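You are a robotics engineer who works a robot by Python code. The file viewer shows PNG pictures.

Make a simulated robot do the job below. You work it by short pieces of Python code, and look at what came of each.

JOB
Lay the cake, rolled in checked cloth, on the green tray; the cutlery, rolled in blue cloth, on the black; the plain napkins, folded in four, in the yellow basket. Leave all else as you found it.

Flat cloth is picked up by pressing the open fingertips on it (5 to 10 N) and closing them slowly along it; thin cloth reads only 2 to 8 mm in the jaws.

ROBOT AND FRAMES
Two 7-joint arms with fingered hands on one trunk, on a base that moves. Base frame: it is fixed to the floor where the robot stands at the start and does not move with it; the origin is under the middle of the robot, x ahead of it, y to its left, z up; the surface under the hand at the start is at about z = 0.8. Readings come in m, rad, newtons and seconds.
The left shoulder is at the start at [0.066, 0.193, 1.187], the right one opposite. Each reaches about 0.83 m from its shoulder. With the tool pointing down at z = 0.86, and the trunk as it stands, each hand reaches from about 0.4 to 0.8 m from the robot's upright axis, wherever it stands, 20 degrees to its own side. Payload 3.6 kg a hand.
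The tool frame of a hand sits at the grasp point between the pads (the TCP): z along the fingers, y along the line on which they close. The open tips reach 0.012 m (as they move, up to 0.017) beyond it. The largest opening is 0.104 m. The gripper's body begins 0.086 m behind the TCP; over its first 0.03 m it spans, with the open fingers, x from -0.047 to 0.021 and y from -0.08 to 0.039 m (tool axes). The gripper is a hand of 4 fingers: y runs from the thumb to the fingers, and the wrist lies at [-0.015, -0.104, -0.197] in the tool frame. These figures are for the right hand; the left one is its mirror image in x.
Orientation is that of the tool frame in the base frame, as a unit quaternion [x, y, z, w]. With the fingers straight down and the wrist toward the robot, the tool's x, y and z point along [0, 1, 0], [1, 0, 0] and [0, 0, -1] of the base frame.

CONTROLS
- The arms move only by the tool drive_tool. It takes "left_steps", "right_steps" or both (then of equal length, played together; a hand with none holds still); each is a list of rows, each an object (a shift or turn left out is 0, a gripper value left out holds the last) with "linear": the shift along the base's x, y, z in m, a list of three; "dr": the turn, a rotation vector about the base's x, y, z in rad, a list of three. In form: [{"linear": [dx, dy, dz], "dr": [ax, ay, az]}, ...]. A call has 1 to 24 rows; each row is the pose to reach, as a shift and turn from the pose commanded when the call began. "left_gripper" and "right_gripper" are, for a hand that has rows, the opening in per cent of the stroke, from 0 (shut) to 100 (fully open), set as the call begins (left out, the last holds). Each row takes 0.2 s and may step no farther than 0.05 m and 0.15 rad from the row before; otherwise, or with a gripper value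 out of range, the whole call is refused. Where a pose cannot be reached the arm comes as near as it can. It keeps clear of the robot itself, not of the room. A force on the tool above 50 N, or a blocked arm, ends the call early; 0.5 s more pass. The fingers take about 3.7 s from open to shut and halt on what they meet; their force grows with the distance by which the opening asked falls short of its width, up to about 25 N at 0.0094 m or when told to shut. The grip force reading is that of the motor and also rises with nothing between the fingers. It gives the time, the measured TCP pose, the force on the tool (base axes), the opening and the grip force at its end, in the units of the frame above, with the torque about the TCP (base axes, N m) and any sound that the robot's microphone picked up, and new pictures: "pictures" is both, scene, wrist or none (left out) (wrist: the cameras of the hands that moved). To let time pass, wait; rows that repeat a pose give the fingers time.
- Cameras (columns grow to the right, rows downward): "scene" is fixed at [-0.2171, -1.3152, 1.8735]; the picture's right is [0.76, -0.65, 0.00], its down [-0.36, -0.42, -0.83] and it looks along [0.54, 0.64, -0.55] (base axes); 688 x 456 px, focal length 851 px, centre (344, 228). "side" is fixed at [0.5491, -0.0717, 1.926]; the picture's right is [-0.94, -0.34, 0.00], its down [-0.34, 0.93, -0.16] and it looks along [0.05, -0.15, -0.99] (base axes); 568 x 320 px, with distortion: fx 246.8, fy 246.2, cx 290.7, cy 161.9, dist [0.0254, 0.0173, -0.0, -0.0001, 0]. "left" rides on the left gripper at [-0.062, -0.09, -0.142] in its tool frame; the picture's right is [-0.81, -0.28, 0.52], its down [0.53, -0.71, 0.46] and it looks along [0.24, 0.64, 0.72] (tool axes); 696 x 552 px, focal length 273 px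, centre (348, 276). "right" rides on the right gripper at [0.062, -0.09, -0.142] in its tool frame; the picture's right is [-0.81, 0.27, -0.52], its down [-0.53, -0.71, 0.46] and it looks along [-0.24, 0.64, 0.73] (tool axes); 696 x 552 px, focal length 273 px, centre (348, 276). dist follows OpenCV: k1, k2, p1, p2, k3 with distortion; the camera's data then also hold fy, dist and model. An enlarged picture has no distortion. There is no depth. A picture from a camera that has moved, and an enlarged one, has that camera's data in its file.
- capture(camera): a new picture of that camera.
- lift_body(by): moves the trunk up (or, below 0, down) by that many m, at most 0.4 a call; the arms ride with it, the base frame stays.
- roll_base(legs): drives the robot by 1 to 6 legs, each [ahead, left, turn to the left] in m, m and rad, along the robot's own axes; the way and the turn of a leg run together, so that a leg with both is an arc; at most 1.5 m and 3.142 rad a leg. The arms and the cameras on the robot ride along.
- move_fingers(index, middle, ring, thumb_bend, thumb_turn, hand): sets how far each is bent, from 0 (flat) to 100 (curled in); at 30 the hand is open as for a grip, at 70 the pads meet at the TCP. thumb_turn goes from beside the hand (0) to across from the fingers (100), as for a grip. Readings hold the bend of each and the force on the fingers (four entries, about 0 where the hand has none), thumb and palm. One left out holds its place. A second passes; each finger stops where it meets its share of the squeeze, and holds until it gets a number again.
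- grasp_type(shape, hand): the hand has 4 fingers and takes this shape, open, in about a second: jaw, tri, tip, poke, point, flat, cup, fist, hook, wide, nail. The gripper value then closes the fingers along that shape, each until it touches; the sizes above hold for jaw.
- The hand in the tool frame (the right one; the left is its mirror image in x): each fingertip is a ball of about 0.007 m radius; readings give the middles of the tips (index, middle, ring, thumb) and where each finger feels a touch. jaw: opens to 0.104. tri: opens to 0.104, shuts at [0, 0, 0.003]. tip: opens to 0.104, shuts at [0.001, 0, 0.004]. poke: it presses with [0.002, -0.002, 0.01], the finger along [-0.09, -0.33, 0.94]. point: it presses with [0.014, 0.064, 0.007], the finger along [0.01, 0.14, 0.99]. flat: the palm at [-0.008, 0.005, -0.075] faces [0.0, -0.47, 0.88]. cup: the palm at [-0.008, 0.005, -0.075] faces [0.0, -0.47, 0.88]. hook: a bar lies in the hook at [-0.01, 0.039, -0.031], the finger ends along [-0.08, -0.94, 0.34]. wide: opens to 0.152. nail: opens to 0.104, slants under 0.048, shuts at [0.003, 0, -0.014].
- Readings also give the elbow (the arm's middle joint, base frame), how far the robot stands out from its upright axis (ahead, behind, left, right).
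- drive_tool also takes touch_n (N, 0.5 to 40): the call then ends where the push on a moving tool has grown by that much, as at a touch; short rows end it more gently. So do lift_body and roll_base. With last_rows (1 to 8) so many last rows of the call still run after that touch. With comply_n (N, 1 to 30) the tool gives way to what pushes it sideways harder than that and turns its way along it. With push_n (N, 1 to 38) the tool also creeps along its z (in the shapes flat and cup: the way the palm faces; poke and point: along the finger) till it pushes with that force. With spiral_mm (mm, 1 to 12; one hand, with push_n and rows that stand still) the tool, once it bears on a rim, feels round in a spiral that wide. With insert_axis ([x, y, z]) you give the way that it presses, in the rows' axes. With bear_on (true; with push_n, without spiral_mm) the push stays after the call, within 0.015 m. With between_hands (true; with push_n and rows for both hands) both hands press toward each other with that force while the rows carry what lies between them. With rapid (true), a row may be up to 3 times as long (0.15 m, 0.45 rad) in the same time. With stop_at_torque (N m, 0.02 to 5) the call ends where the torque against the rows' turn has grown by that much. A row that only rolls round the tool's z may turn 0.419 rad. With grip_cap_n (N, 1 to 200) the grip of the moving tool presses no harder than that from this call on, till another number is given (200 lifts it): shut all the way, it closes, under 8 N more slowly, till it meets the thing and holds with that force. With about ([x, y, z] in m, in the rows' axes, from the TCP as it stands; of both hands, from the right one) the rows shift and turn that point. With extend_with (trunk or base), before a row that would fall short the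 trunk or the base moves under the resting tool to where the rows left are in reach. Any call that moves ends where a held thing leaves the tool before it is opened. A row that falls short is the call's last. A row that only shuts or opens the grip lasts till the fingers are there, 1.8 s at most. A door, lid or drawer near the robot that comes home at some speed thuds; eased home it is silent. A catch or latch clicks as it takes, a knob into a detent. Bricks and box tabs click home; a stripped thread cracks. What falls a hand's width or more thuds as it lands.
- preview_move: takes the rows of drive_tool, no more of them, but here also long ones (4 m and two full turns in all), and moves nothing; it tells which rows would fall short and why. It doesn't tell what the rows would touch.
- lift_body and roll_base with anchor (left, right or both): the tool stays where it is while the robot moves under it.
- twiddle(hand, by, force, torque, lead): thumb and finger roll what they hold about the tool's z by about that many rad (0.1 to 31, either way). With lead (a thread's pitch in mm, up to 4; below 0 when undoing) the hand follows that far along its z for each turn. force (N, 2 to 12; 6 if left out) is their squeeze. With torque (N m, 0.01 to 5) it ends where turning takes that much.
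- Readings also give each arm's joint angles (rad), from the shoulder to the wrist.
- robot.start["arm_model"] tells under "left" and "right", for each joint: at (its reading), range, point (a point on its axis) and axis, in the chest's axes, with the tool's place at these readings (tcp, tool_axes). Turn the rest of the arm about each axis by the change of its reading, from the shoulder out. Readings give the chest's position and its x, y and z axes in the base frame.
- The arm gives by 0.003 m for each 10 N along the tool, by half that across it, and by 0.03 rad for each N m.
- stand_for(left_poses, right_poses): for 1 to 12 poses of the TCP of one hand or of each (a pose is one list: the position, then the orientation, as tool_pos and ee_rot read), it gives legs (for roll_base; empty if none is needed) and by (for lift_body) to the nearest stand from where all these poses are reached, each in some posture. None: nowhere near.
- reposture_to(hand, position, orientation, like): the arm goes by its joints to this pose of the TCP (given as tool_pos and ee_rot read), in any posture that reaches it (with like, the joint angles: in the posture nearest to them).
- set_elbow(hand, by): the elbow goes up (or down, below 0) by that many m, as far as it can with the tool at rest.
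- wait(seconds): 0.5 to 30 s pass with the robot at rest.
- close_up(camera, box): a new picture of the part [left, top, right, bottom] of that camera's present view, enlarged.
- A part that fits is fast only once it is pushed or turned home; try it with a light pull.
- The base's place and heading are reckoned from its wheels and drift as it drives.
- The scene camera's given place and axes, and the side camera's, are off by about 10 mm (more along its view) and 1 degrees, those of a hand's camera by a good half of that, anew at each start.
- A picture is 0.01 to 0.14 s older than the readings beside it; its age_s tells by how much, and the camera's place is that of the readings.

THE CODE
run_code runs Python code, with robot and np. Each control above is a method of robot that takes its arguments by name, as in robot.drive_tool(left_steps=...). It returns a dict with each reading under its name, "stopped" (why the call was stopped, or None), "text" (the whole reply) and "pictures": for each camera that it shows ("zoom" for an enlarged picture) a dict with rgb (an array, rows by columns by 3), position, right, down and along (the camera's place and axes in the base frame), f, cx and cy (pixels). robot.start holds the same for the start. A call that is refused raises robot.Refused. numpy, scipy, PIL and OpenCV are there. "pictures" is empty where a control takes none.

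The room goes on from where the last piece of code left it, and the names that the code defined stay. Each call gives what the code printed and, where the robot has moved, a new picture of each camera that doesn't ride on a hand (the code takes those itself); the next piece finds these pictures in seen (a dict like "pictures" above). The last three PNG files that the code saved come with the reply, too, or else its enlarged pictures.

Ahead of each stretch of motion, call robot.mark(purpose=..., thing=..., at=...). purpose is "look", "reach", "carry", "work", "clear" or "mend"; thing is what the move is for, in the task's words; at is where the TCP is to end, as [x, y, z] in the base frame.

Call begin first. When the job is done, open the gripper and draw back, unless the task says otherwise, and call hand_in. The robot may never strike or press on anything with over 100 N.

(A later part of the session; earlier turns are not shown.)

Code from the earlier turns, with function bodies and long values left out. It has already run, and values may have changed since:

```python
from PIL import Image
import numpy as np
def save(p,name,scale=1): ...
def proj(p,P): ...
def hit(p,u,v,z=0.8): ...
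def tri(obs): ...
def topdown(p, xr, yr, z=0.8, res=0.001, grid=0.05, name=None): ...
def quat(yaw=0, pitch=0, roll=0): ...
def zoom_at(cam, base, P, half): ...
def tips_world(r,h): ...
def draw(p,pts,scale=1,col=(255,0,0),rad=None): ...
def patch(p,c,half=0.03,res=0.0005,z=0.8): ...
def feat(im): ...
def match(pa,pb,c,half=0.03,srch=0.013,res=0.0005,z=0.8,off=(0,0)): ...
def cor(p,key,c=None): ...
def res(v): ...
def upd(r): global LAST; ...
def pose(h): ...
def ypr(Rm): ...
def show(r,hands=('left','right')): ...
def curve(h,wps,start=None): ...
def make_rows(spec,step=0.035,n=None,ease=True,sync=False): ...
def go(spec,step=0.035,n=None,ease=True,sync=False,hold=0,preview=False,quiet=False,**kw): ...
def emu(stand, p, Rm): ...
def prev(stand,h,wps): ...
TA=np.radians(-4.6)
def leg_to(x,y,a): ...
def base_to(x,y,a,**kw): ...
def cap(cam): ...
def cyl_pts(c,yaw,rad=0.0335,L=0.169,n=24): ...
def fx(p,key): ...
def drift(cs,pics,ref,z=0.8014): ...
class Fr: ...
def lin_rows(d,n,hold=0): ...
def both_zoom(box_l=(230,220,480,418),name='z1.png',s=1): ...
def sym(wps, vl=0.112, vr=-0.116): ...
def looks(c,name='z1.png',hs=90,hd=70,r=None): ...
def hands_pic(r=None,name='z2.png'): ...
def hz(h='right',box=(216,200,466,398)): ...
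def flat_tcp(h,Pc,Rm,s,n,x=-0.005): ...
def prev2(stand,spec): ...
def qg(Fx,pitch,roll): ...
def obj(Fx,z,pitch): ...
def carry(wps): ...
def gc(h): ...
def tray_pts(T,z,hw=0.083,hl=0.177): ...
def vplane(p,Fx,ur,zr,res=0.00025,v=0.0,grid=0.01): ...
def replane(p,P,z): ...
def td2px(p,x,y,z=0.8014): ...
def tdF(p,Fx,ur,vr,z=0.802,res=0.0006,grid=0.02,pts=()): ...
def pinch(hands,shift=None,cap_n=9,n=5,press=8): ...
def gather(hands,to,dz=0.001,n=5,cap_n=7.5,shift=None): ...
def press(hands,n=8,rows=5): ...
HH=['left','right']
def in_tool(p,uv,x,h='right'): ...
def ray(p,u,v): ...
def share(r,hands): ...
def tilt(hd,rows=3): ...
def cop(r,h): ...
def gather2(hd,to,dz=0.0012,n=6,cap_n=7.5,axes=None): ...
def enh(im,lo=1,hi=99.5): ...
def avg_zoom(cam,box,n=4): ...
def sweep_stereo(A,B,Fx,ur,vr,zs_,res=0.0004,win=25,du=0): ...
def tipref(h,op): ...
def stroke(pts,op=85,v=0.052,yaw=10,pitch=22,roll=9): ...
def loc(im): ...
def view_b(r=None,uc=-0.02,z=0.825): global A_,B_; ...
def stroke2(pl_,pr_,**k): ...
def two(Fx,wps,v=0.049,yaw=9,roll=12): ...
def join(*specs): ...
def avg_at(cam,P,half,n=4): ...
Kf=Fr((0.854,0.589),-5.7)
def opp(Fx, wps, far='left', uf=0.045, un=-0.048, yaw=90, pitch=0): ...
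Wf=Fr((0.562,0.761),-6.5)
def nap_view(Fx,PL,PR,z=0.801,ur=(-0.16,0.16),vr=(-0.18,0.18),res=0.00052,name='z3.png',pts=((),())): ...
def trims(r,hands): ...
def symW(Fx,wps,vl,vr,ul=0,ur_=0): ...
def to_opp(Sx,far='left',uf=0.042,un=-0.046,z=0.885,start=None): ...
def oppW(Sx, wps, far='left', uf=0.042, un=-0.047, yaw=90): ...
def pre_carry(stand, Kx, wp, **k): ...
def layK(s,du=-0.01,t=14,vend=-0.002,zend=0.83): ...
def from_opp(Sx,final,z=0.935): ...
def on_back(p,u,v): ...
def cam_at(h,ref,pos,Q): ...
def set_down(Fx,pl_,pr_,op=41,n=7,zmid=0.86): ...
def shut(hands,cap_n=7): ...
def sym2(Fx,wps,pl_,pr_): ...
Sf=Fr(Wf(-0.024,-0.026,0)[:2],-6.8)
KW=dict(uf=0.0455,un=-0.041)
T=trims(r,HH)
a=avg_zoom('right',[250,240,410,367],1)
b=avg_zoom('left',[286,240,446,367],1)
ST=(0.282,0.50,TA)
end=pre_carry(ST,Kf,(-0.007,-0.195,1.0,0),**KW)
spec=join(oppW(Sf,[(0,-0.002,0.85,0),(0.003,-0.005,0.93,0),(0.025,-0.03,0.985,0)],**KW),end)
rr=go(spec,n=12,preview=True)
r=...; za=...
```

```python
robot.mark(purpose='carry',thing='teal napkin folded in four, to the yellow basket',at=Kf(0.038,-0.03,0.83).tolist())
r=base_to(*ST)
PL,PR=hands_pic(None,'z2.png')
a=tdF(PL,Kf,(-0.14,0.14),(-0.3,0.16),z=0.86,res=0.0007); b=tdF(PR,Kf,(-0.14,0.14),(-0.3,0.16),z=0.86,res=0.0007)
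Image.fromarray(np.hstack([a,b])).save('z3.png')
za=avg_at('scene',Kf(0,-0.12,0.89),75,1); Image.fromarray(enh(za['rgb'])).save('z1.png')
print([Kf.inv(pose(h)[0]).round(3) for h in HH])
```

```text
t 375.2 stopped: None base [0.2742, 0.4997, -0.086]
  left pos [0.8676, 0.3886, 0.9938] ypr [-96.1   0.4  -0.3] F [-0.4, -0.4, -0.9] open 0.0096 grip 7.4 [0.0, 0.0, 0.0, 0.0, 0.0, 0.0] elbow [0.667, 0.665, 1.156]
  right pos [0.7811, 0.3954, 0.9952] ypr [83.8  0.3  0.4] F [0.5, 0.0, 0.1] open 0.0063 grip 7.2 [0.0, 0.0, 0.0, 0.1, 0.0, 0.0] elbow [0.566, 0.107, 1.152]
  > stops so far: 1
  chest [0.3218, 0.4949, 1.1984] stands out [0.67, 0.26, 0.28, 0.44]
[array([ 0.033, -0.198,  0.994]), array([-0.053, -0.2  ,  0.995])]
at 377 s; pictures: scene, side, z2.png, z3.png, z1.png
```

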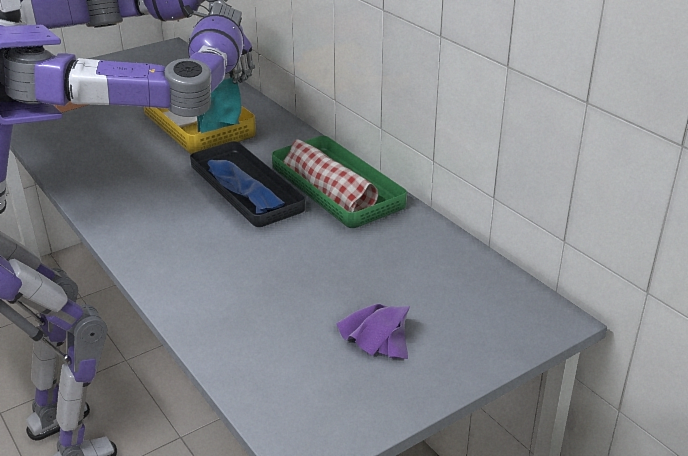

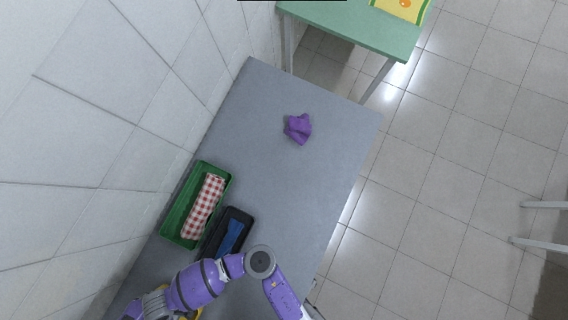

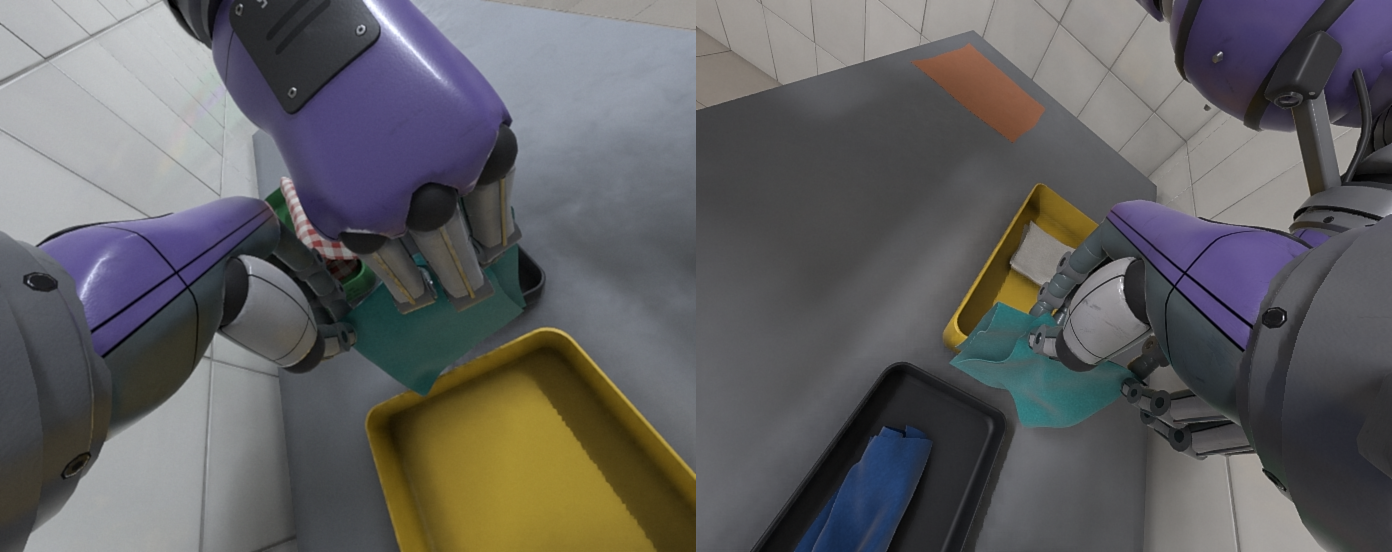

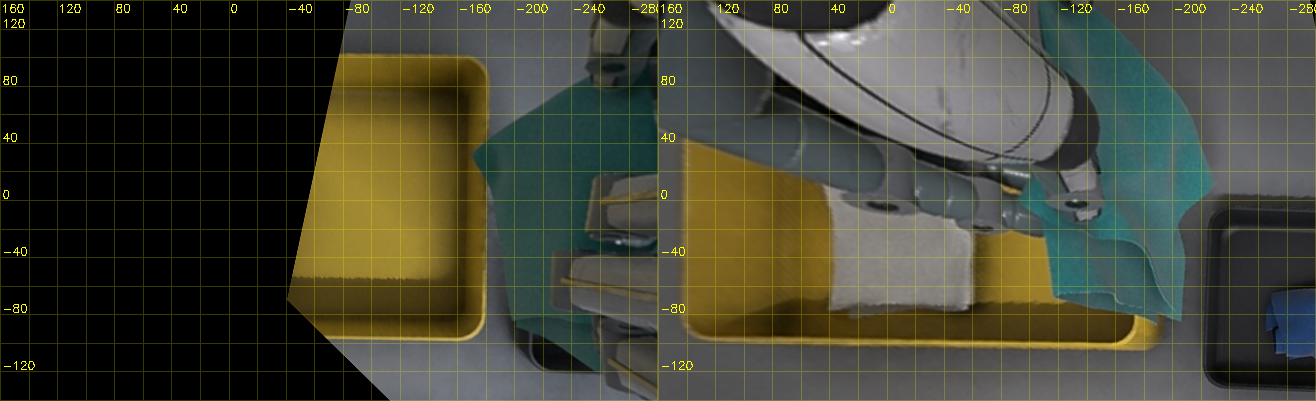

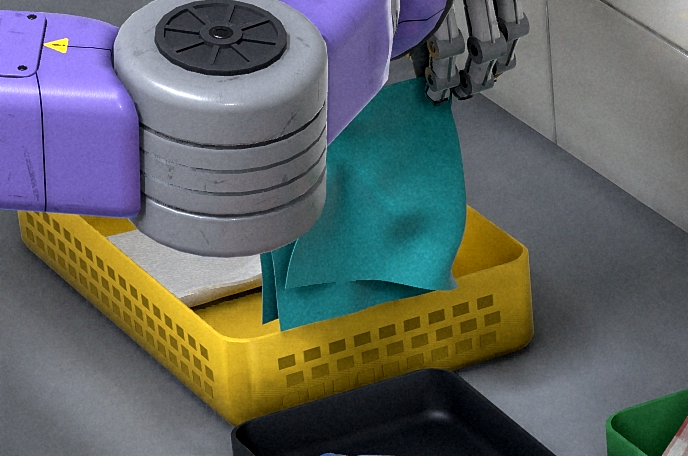

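```python
def layR(du=-0.003,t=14,vend=-0.042,zend=0.83):
    return [(du,-0.214,0.978,0),(du,-0.21,0.953,0),(du,-0.168,0.927,-t*0.4),(du,-0.13,0.897,-t*0.7),(du,-0.093,0.87,-t*0.9),(du,vend-0.02,zend+0.017,-t),(du,vend,zend,-t)]
spec=oppW(Kf,layR(),**KW)
rr=go(spec,n=14,preview=True)
if 'every row' in rr['text']:
    r=go(spec,n=14,pictures='wrist')
    PL,PR=hands_pic(r,'z2.png')
    zs,zd=looks(Kf(0,-0.1,0.84),'z1.png',hs=70,hd=60)
```

```text
14 rows: every row is in reach
left fingertips at the last pose, as now bent (base frame): [[0.886, 0.536, 0.83], [0.902, 0.534, 0.829], [0.918, 0.536, 0.831], [0.892, 0.55, 0.828]]
right fingertips at the last pose, as now bent (base frame): [[0.8, 0.558, 0.825], [0.817, 0.558, 0.823], [0.833, 0.552, 0.829], [0.805, 0.543, 0.83]]
t 380.9 stopped: None base [0.2743, 0.4996, -0.086]
  left pos [0.8922, 0.5431, 0.8306] ypr [-95.5 -13.4   0.2] F [-0.5, -0.2, -0.8] open 0.0096 grip 7.0 [0.1, 0.0, 0.1, 0.1, 0.1, 0.0] elbow [0.6431, 0.726, 1.069]
  right pos [0.8063, 0.5517, 0.8299] ypr [84.5 14.2  0. ] F [0.3, -0.6, 0.9] open 0.0057 grip 7.2 [0.0, 0.1, 0.0, 0.0, 0.0, 0.0] elbow [0.621, 0.289, 1.093]
  > left joints allow a turn about the tool's z of: [0.0, -0.873]
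  > right joints allow a turn about the tool's z of: [1.92, -0.349]
  > stops so far: 1
at 381 s; pictures: scene, side, z2.png, z1.png
```

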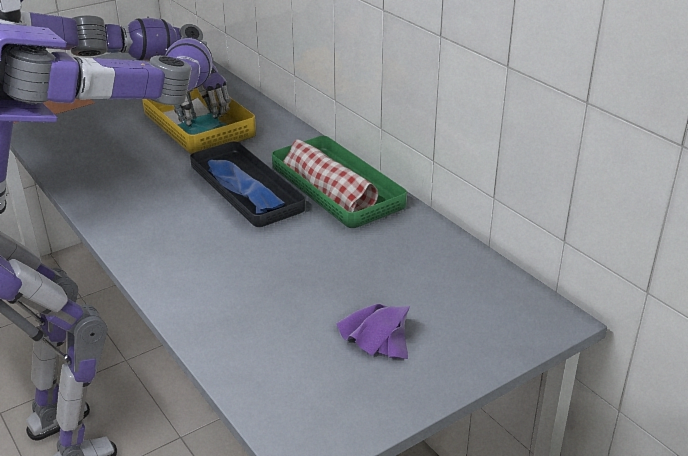

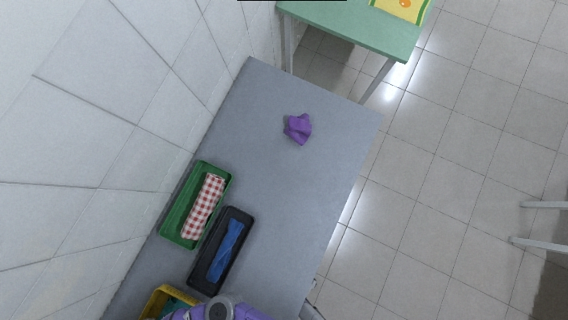

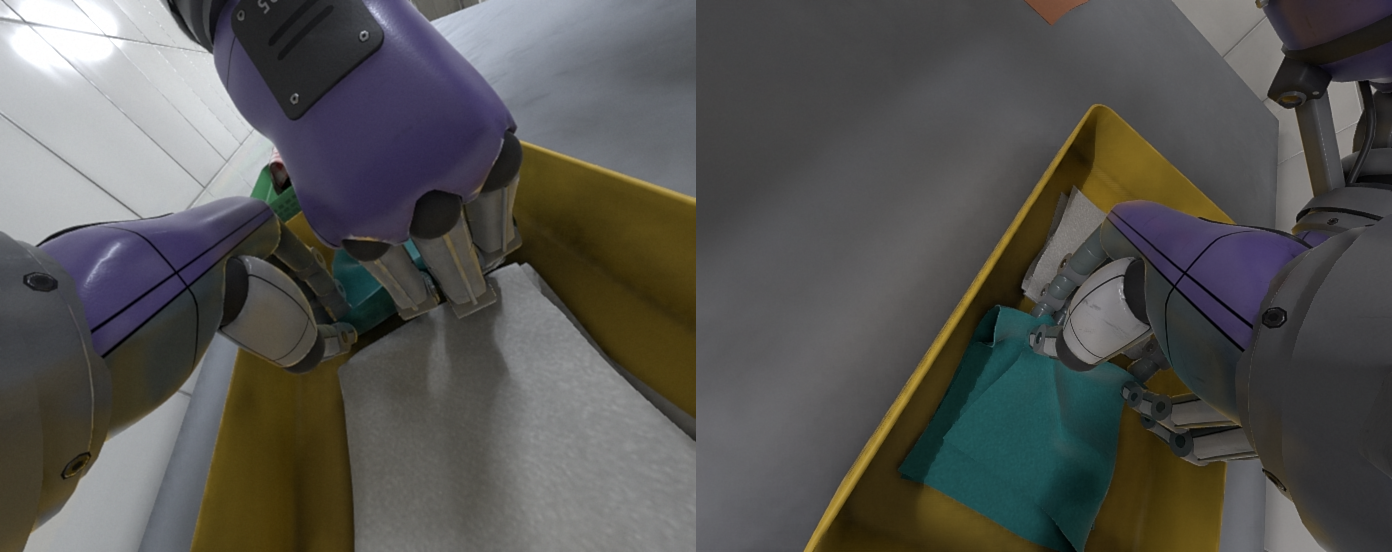

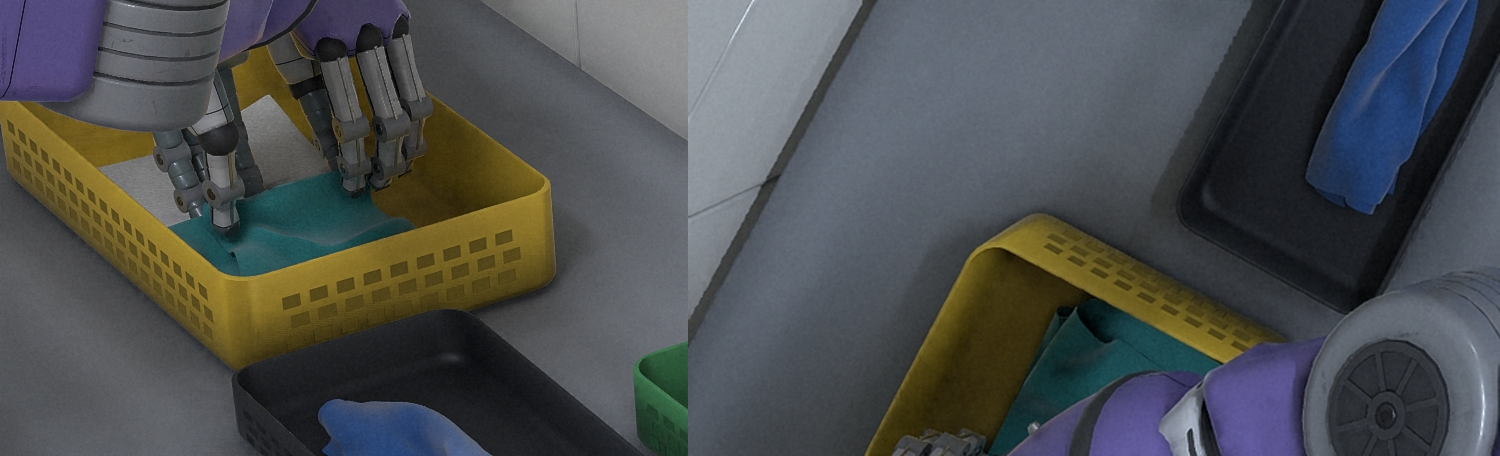

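```python
robot.mark(purpose='clear',thing='teal napkin in the basket',at=Kf(-0.03,0.1,0.945).tolist())
r=go(oppW(Kf,[(-0.003,-0.041,0.832,-11),(-0.003,-0.04,0.842,-5)],**KW),n=4,ease=False,left_gripper=41,right_gripper=41,quiet=True)
Of=Fr((0.586,1.036),-6.5)
ST=(0.045,0.905,TA)
fin={h:emu(ST,Of(-0.01,s*0.103-0.02,0.935),Of.q(0,0,0)) for h,s in (('left',1),('right',-1))}
print([Kf.inv(fin[h][0]).round(3) for h in HH])
def from_opp2(Sx,final,z=0.93):
    out={}; c0=np.mean([Sx.inv(pose(h)[0]) for h in HH],0); c1=np.mean([Sx.inv(final[h][0]) for h in HH],0)
    for h,s in (('left',1),('right',-1)):
        p=Sx.inv(pose(h)[0]); f=Sx.inv(final[h][0]); du=p[0]-c0[0]
        m1=c0+0.2*(c1-c0); m2=c0+0.6*(c1-c0)
        out[h]=[(Sx(p[0],p[1],0.89),Sx.q(-s*88,0,0)),(Sx(m1[0]+du,m1[1]+s*0.04,z),Sx.q(-s*76,0,0)),(Sx(m2[0]+0.6*du,m2[1]+s*0.088,z+0.01),Sx.q(-s*42,0,0)),final[h]]
    return out
spec=from_opp2(Kf,fin)
rr=go(spec,n=16,sync=True,preview=True)
if 'every row' in rr['text']:
    r=go(spec,n=16,sync=True,pictures='wrist')
    PL,PR=hands_pic(r,'z2.png'); nap_view(Kf,PL,PR,z=0.812,ur=(-0.12,0.12),vr=(-0.2,0.16))
    za=avg_at('scene',Kf(0,-0.02,0.85),70,1); Image.fromarray(enh(za['rgb'])).save('z1.png')
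```

```text
[array([-0.05 ,  0.118,  0.935]), array([-0.054, -0.088,  0.935])]
16 rows: every row is in reach
left fingertips at the last pose, as now bent (base frame): [[0.843, 0.702, 0.931], [0.846, 0.719, 0.931], [0.847, 0.736, 0.935], [0.786, 0.715, 0.932]]
right fingertips at the last pose, as now bent (base frame): [[0.82, 0.51, 0.931], [0.819, 0.493, 0.931], [0.817, 0.477, 0.935], [0.763, 0.511, 0.932]]
t 385.7 stopped: None base [0.2743, 0.4996, -0.086]
  left pos [0.8157, 0.7115, 0.9352] ypr [-6.8 -0.2 -0.3] F [-0.1, -0.3, -0.6] open 0.0432 grip 0.0 [0.1, 0.0, 0.0, 0.0, 0.0, 0.1] elbow [0.514, 0.949, 1.129]
  right pos [0.7919, 0.5065, 0.9348] ypr [-6.9  0.2  0.3] F [-0.2, 0.1, 0.4] open 0.042 grip 0.1 [0.0, 0.1, 0.1, 0.0, 0.1, 0.1] elbow [0.617, 0.223, 1.116]
  > left joints allow a turn about the tool's z of: [3.491, -2.269]
  > right joints allow a turn about the tool's z of: [1.92, -2.793]
  > stops so far: 1
at 386 s; pictures: scene, side, z2.png, z3.png, z1.png
```

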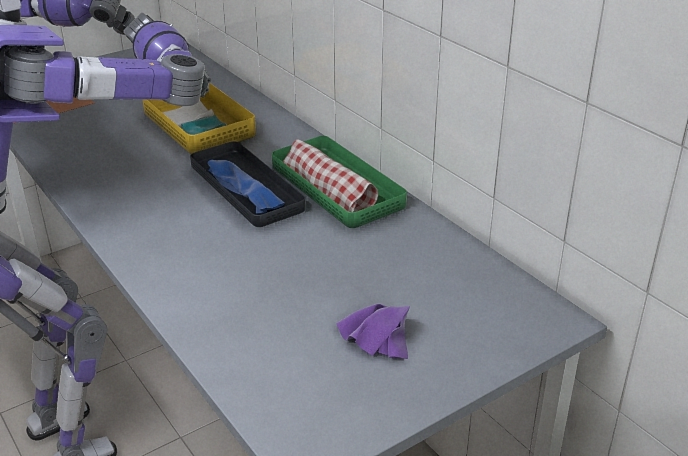

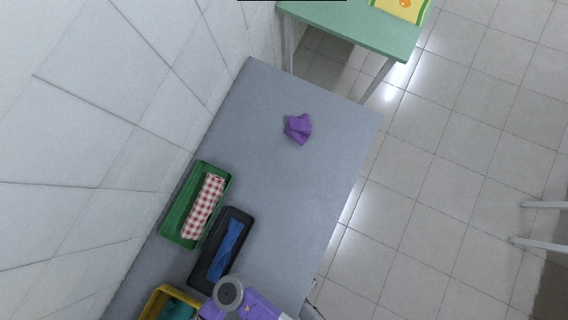

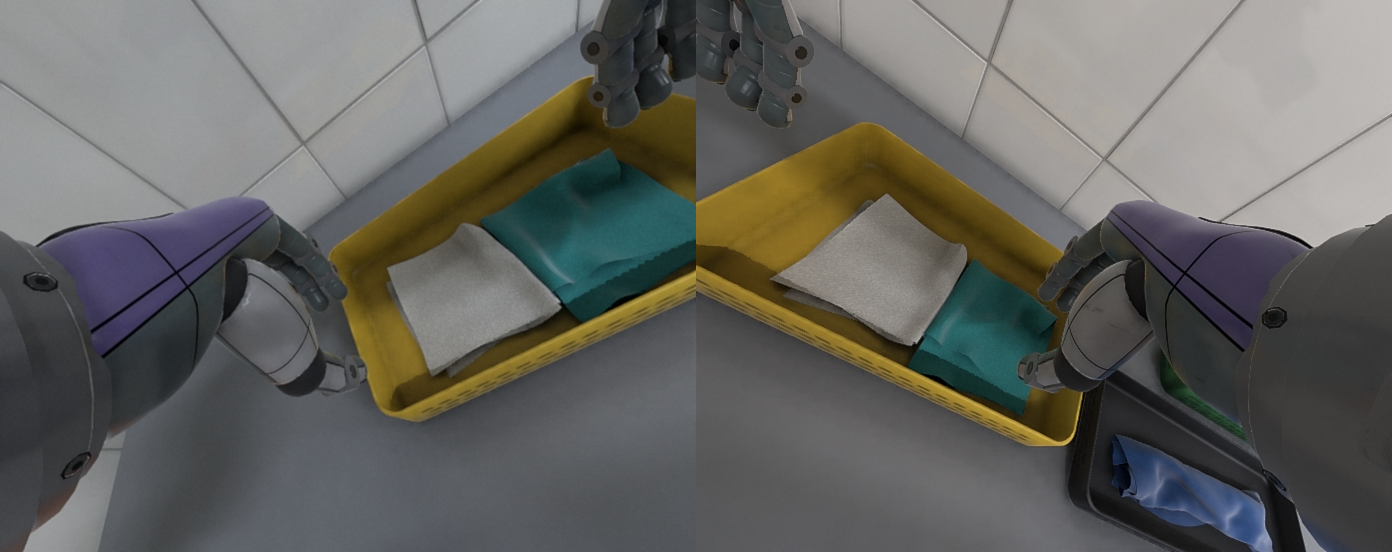

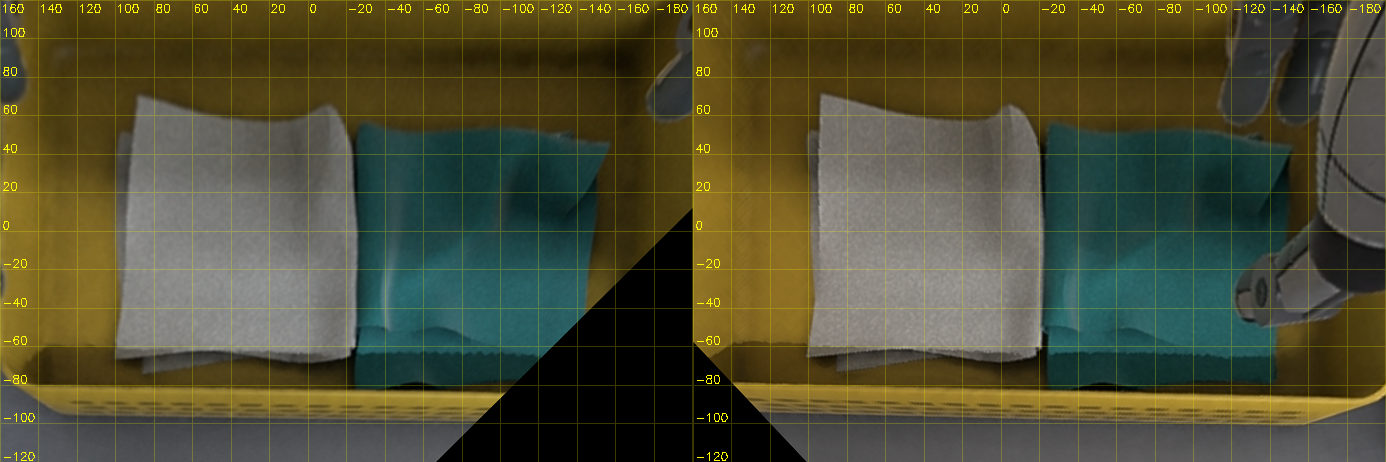

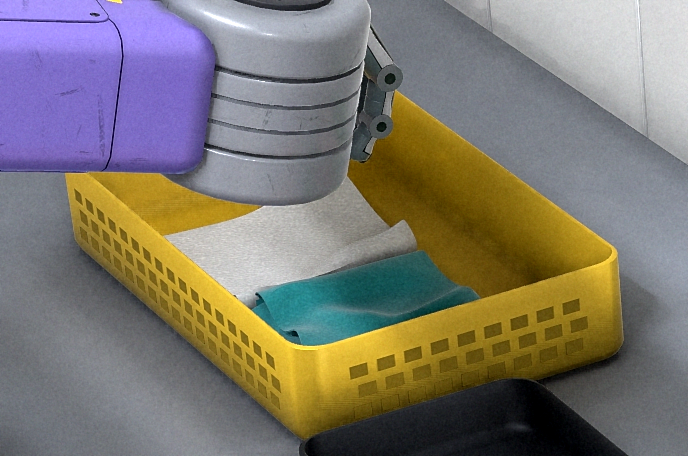

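```python
robot.mark(purpose='reach',thing='orange napkin',at=Of(0,0.103,0.812).tolist())
r=upd(robot.set_elbow(hand='left',by=-0.12)); print(r['left_elbow'],r['stands out'])
r=base_to(*ST)
PL,PR=hands_pic(None,'z2.png'); nap_view(Of,PL,PR)
```

```text
[0.503, 0.894, 1.008] [0.59, 0.26, 0.49, 0.3]
t 391.5 stopped: None base [0.0539, 0.9106, -0.086]
  left pos [0.5931, 1.1237, 0.9355] ypr [-6.8 -0.1 -0.2] F [-0.2, 0.0, -0.7] open 0.0432 grip 0.1 [0.1, 0.0, 0.0, 0.0, 0.1, 0.0] elbow [0.28, 1.306, 1.008]
  right pos [0.5701, 0.9194, 0.9353] ypr [-6.5  0.2  0.2] F [-0.1, 0.1, 0.2] open 0.042 grip 0.0 [0.1, 0.1, 0.0, 0.0, 0.0, 0.1] elbow [0.397, 0.634, 1.116]
  > stops so far: 1
  chest [0.0998, 0.9058, 1.198] stands out [0.59, 0.26, 0.49, 0.3]
at 391 s; pictures: scene, side, z2.png, z3.png
```

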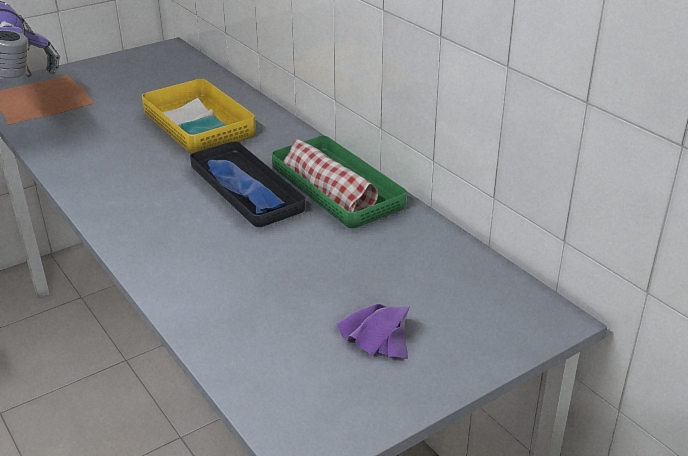

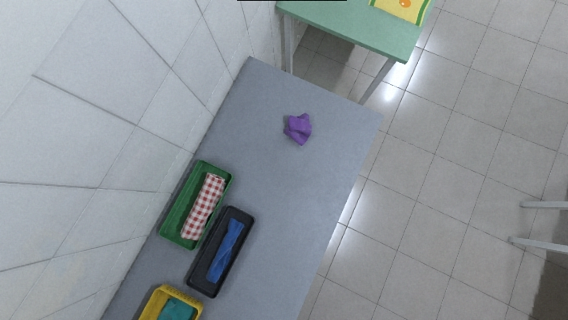

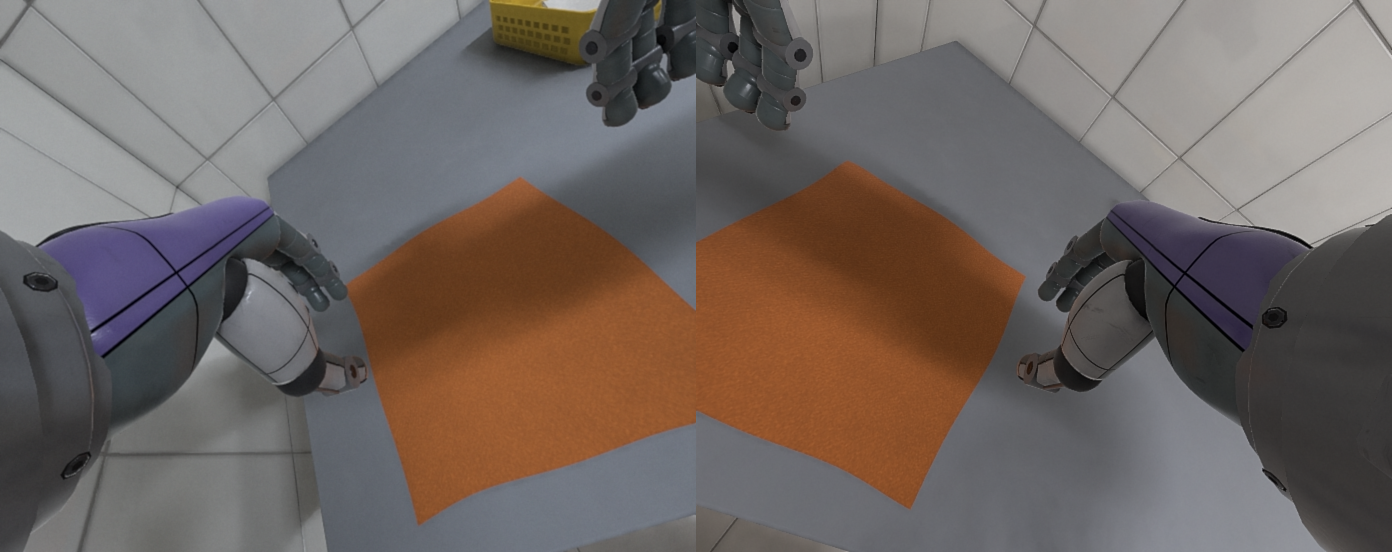

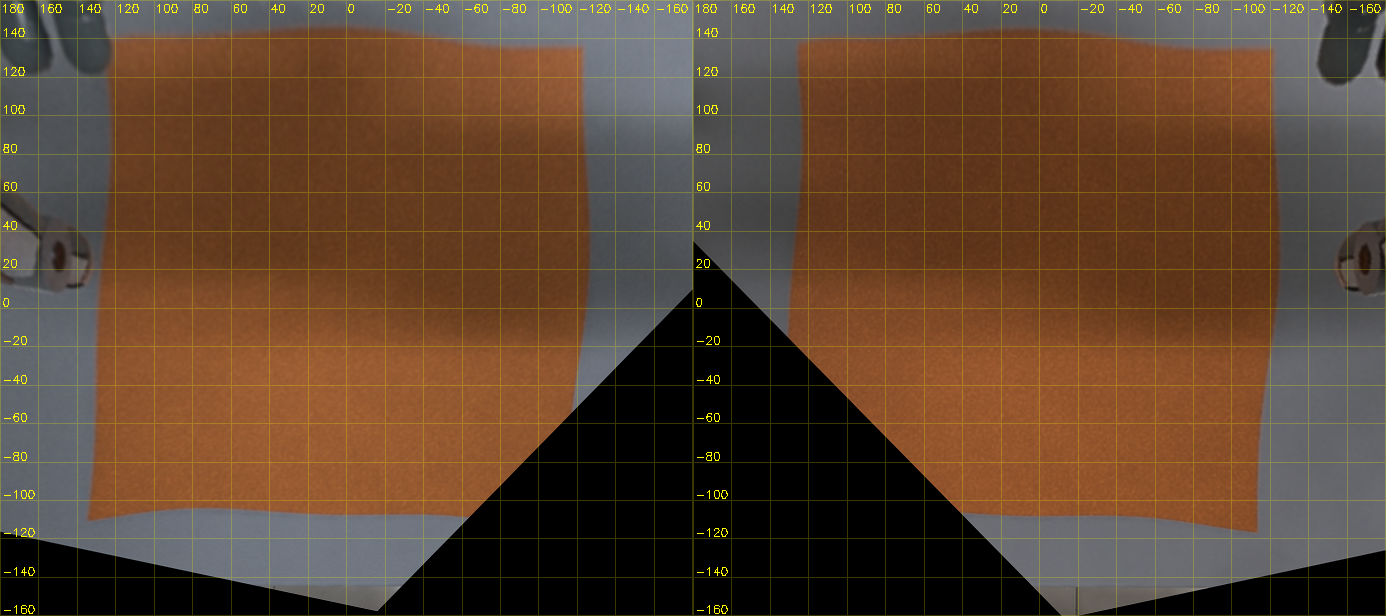

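```python
Of2=Fr(Of(0.013,0.002,0)[:2],-7.7)
gl,gr=(0.0,0.104),(0.0,-0.104)
r,T=set_down(Of2,gl,gr); print(r['left_elbow'],r['stands out'])
if T and all(abs(cop(r,h))<0.024 for h in HH):
    robot.mark(purpose='work',thing='fold the orange napkin in half',at=Wf(0.02,0.2,0.823).tolist())
    r=gather2(T,8); r=shut(HH)
PL,PR=hands_pic(None,'z2.png'); nap_view(Of2,PL,PR,pts=(tips_world(r,'left'),tips_world(r,'right')))
a,b=both_zoom((250,230,450,389),'z1.png')
```

```text
pressed [(0.8125, 10.9), (0.8125, 10.2)]
left F [-1.5 -0.3 10.9] tau [-0.04 -0.09  0.03] centre of pressure y,x (mm) 10.1 -2.0 open 0.0408 z 0.8125 ypr [-7.5 -0.2 -0.2]
right F [ 1.2  0.2 10.2] tau [ 0.    0.08 -0.01] centre of pressure y,x (mm) -9.0 -1.5 open 0.0414 z 0.8125 ypr [-7.9 -0.1  0.3]
left pitch -0.17 cop 10.1 trim -0.19
right pitch -0.14 cop -9.0 trim 0.16
[0.253, 1.291, 0.975] [0.6, 0.26, 0.47, 0.27]
left F [ 1.1 -1.4  8.7] tau [-0.06 -0.11  0.01] centre of pressure y,x (mm) 11.7 -3.6 open 0.0084 z 0.8112 ypr [-7.5 -0.7 -0.2]
right F [0.8 0.2 7.8] tau [ 0.04 -0.01 -0.02] centre of pressure y,x (mm) -0.5 4.7 open 0.0111 z 0.8109 ypr [-7.9 -0.1  0.4]
[2.7, 7.5] None
shut [(0.006, 6.8), (0.0111, 7.2)] None
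at 397 s; pictures: scene, side, z2.png, z3.png, z1.png
```

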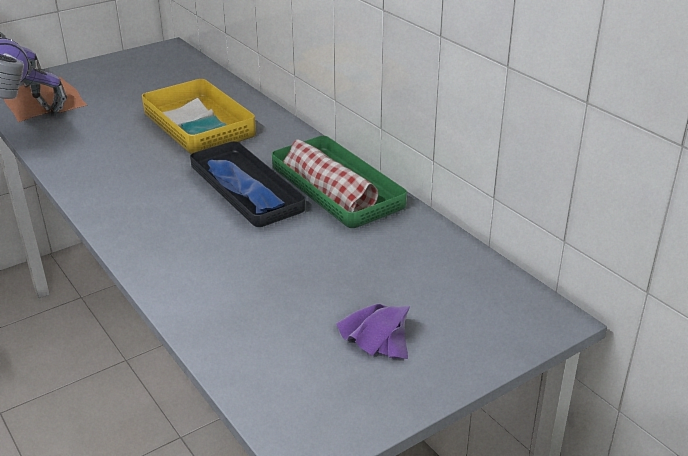

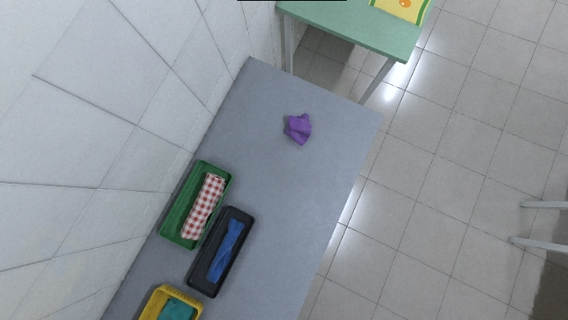

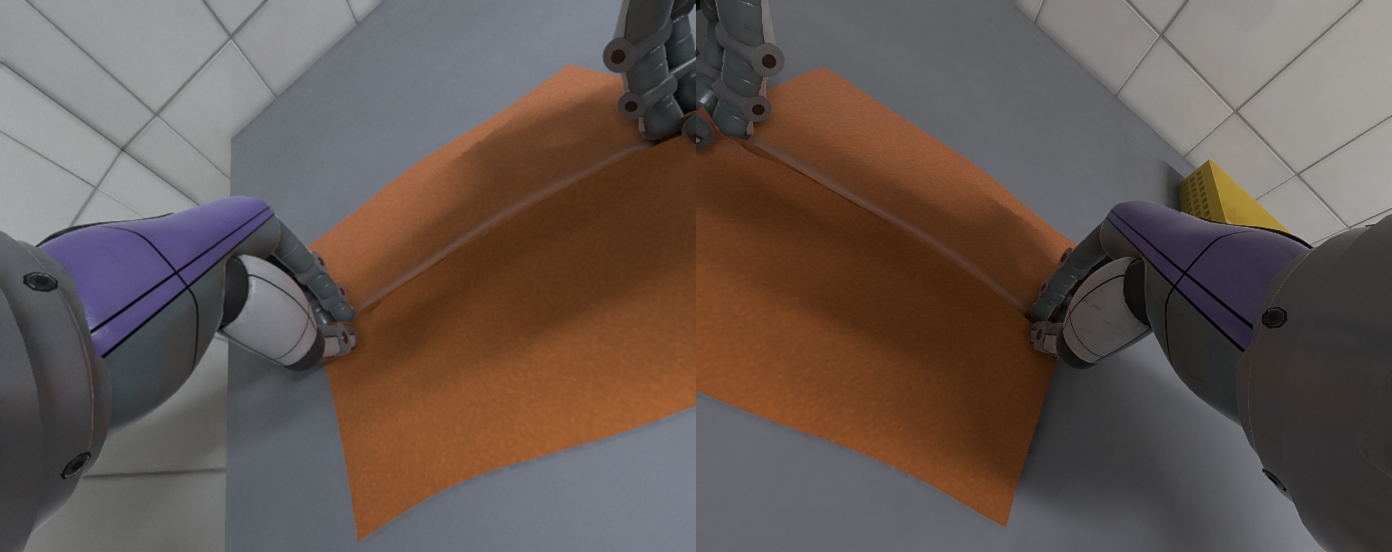

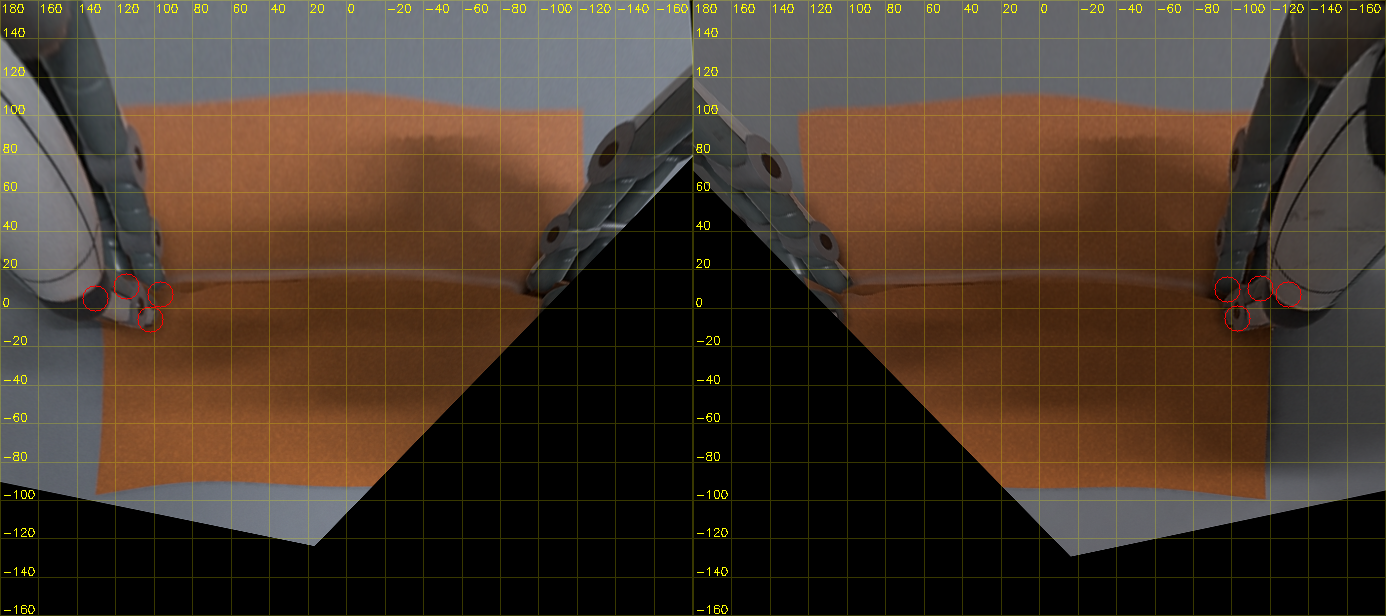

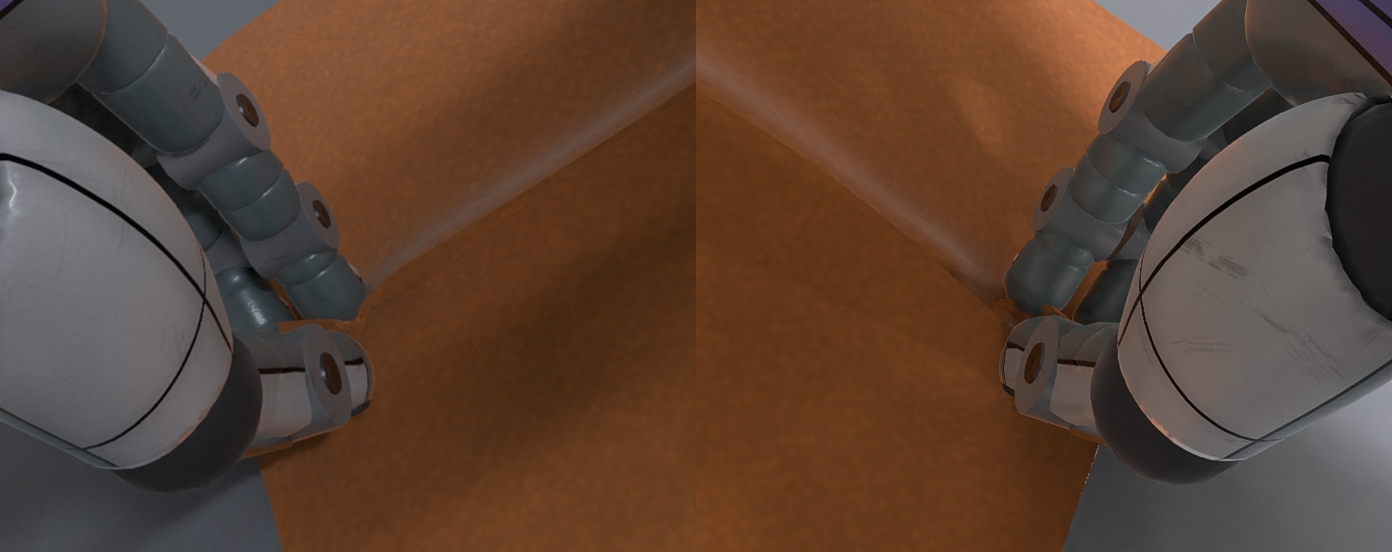

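```python
Wf2=Fr(Wf(0.006,0.135,0)[:2],-6.5)
sp=np.linalg.norm(pose('left')[0]-pose('right')[0]); print(sp)
gl,gr=(0,sp/2-0.0007),(0,-sp/2+0.0007)
spec=join(sym2(Of2,[(0,0,0.85,0),(-0.012,-0.025,0.92,3)],gl,gr),sym2(Wf2,[(-0.06,0.05,0.962,10),(-0.13,-0.005,0.962,17)],gl,gr))
rr=go(spec,n=13,preview=True)
if 'every row' in rr['text']:
    r=go(spec,n=13,pictures='wrist'); print(r['stands out'])
    PL,PR=hands_pic(r,'z2.png')
    a=tdF(PL,Wf2,(-0.26,0.0),(-0.2,0.22),z=0.8,res=0.0007); b=tdF(PR,Wf2,(-0.26,0.0),(-0.2,0.22),z=0.8,res=0.0007); Image.fromarray(np.hstack([a,b])).save('z3.png')
    za=avg_at('scene',pose('right')[0]-[0,0,0.07],55,1); Image.fromarray(enh(za['rgb'])).save('z1.png')
```

```text
0.20661822281686593
13 rows: every row is in reach
left fingertips at the last pose, as now bent (base frame): [[0.468, 1.001, 0.951], [0.472, 1.017, 0.95], [0.47, 1.035, 0.954], [0.455, 1.007, 0.956]]
right fingertips at the last pose, as now bent (base frame): [[0.45, 0.807, 0.953], [0.449, 0.79, 0.953], [0.445, 0.774, 0.956], [0.436, 0.803, 0.958]]
t 400.3 stopped: None base [0.0538, 0.9107, -0.086]
  left pos [0.463, 1.0074, 0.956] ypr [-6.7 17.7  0.2] F [0.0, -0.3, -0.8] open 0.0036 grip 7.2 [0.1, 0.1, 0.0, 0.0, 0.0, 0.0] elbow [0.352, 1.283, 1.063]
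  right pos [0.4414, 0.8017, 0.9575] ypr [-6.3 17.4 -0.3] F [0.3, 1.1, 0.2] open 0.0108 grip 6.1 [0.0, 0.0, 0.0, 0.1, 0.0, 0.1] elbow [0.336, 0.515, 1.122]
  > left joints allow a turn about the tool's z of: [4.014, -2.269]
  > right joints allow a turn about the tool's z of: [2.269, -4.189]
  > stops so far: 1
[0.47, 0.26, 0.47, 0.44]
at 401 s; pictures: scene, side, z2.png, z3.png, z1.png
```

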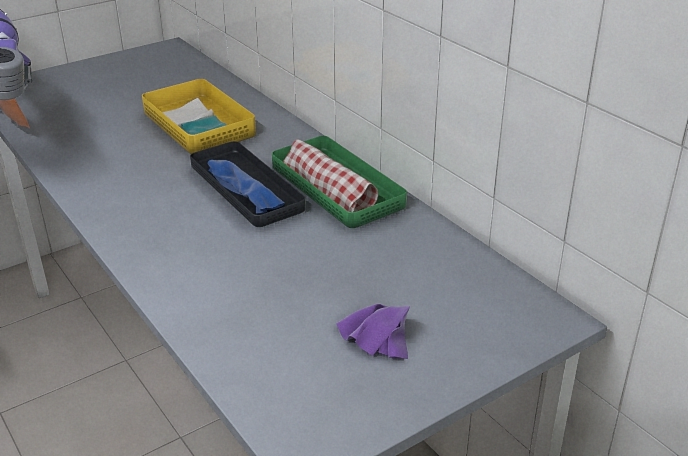

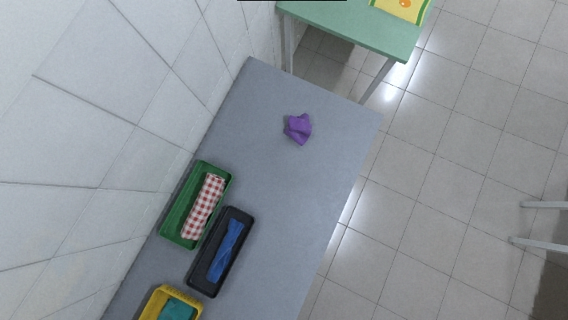

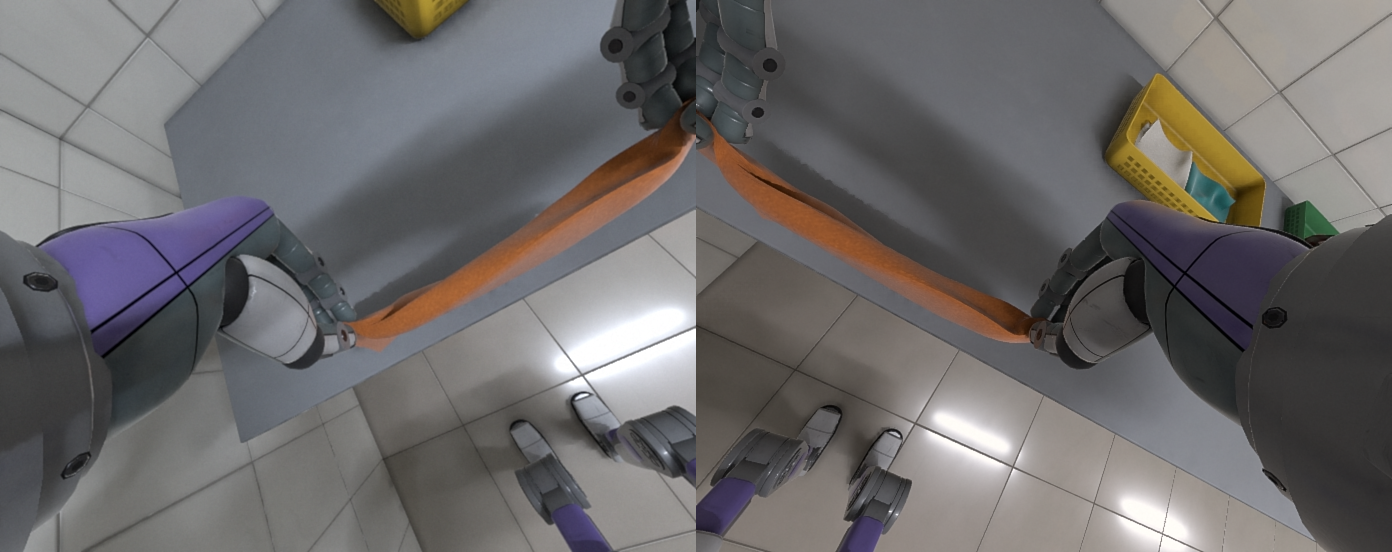

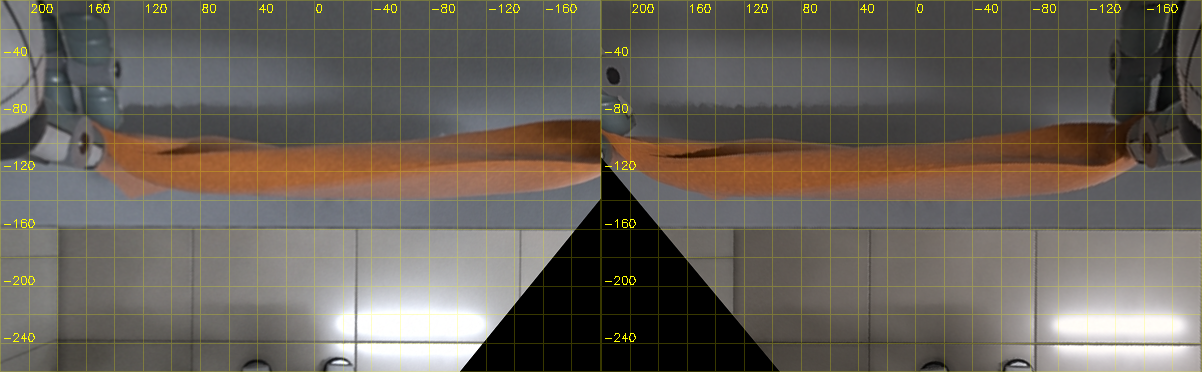

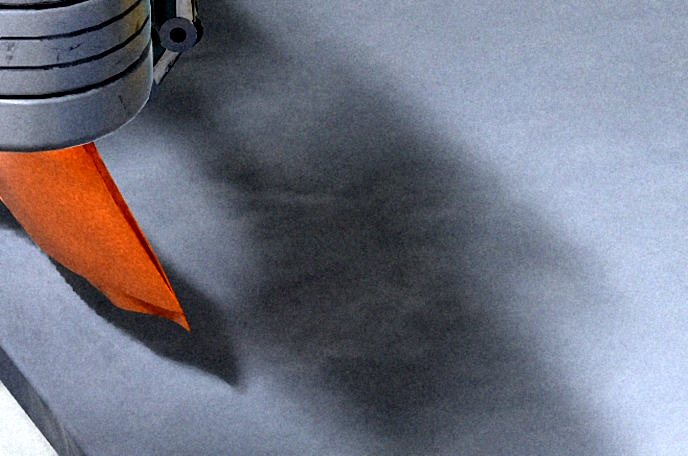

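```python
spec=sym2(Wf2,[(-0.18,-0.016,0.954,21),(-0.208,-0.02,0.94,24),(-0.212,-0.02,0.91,25)],gl,gr)
rr=go(spec,n=8,preview=True)
if 'every row' in rr['text']:
    r=go(spec,n=8,pictures='wrist'); print(r['stands out'])
    PL,PR=hands_pic(r,'z2.png')
    za=avg_at('scene',Wf2(-0.17,-0.1,0.83),55,1); Image.fromarray(enh(za['rgb'])).save('z1.png')
```

```text
8 rows: every row is in reach
left fingertips at the last pose, as now bent (base frame): [[0.387, 0.994, 0.903], [0.39, 1.01, 0.904], [0.387, 1.028, 0.908], [0.375, 1.0, 0.911]]
right fingertips at the last pose, as now bent (base frame): [[0.367, 0.802, 0.904], [0.365, 0.785, 0.903], [0.362, 0.769, 0.907], [0.353, 0.798, 0.912]]
t 402.8 stopped: None base [0.0538, 0.9107, -0.086]
  left pos [0.3823, 1.0002, 0.9098] ypr [-6.5 25.1 -0. ] F [-0.2, -0.4, -0.8] open 0.0036 grip 6.8 [0.0, 0.0, 0.0, 0.0, 0.0, 0.1] elbow [0.345, 1.3, 1.081]
  right pos [0.3586, 0.7969, 0.9102] ypr [-6.5 24.9 -0. ] F [0.1, 1.4, 0.0] open 0.0108 grip 7.7 [0.0, 0.0, 0.1, 0.0, 0.0, 0.0] elbow [0.313, 0.497, 1.104]
  > left joints allow a turn about the tool's z of: [4.189, -1.571]
  > right joints allow a turn about the tool's z of: [2.094, -4.363]
  > stops so far: 1
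[0.4, 0.26, 0.48, 0.46]
at 404 s; pictures: scene, side, z2.png, z1.png
```

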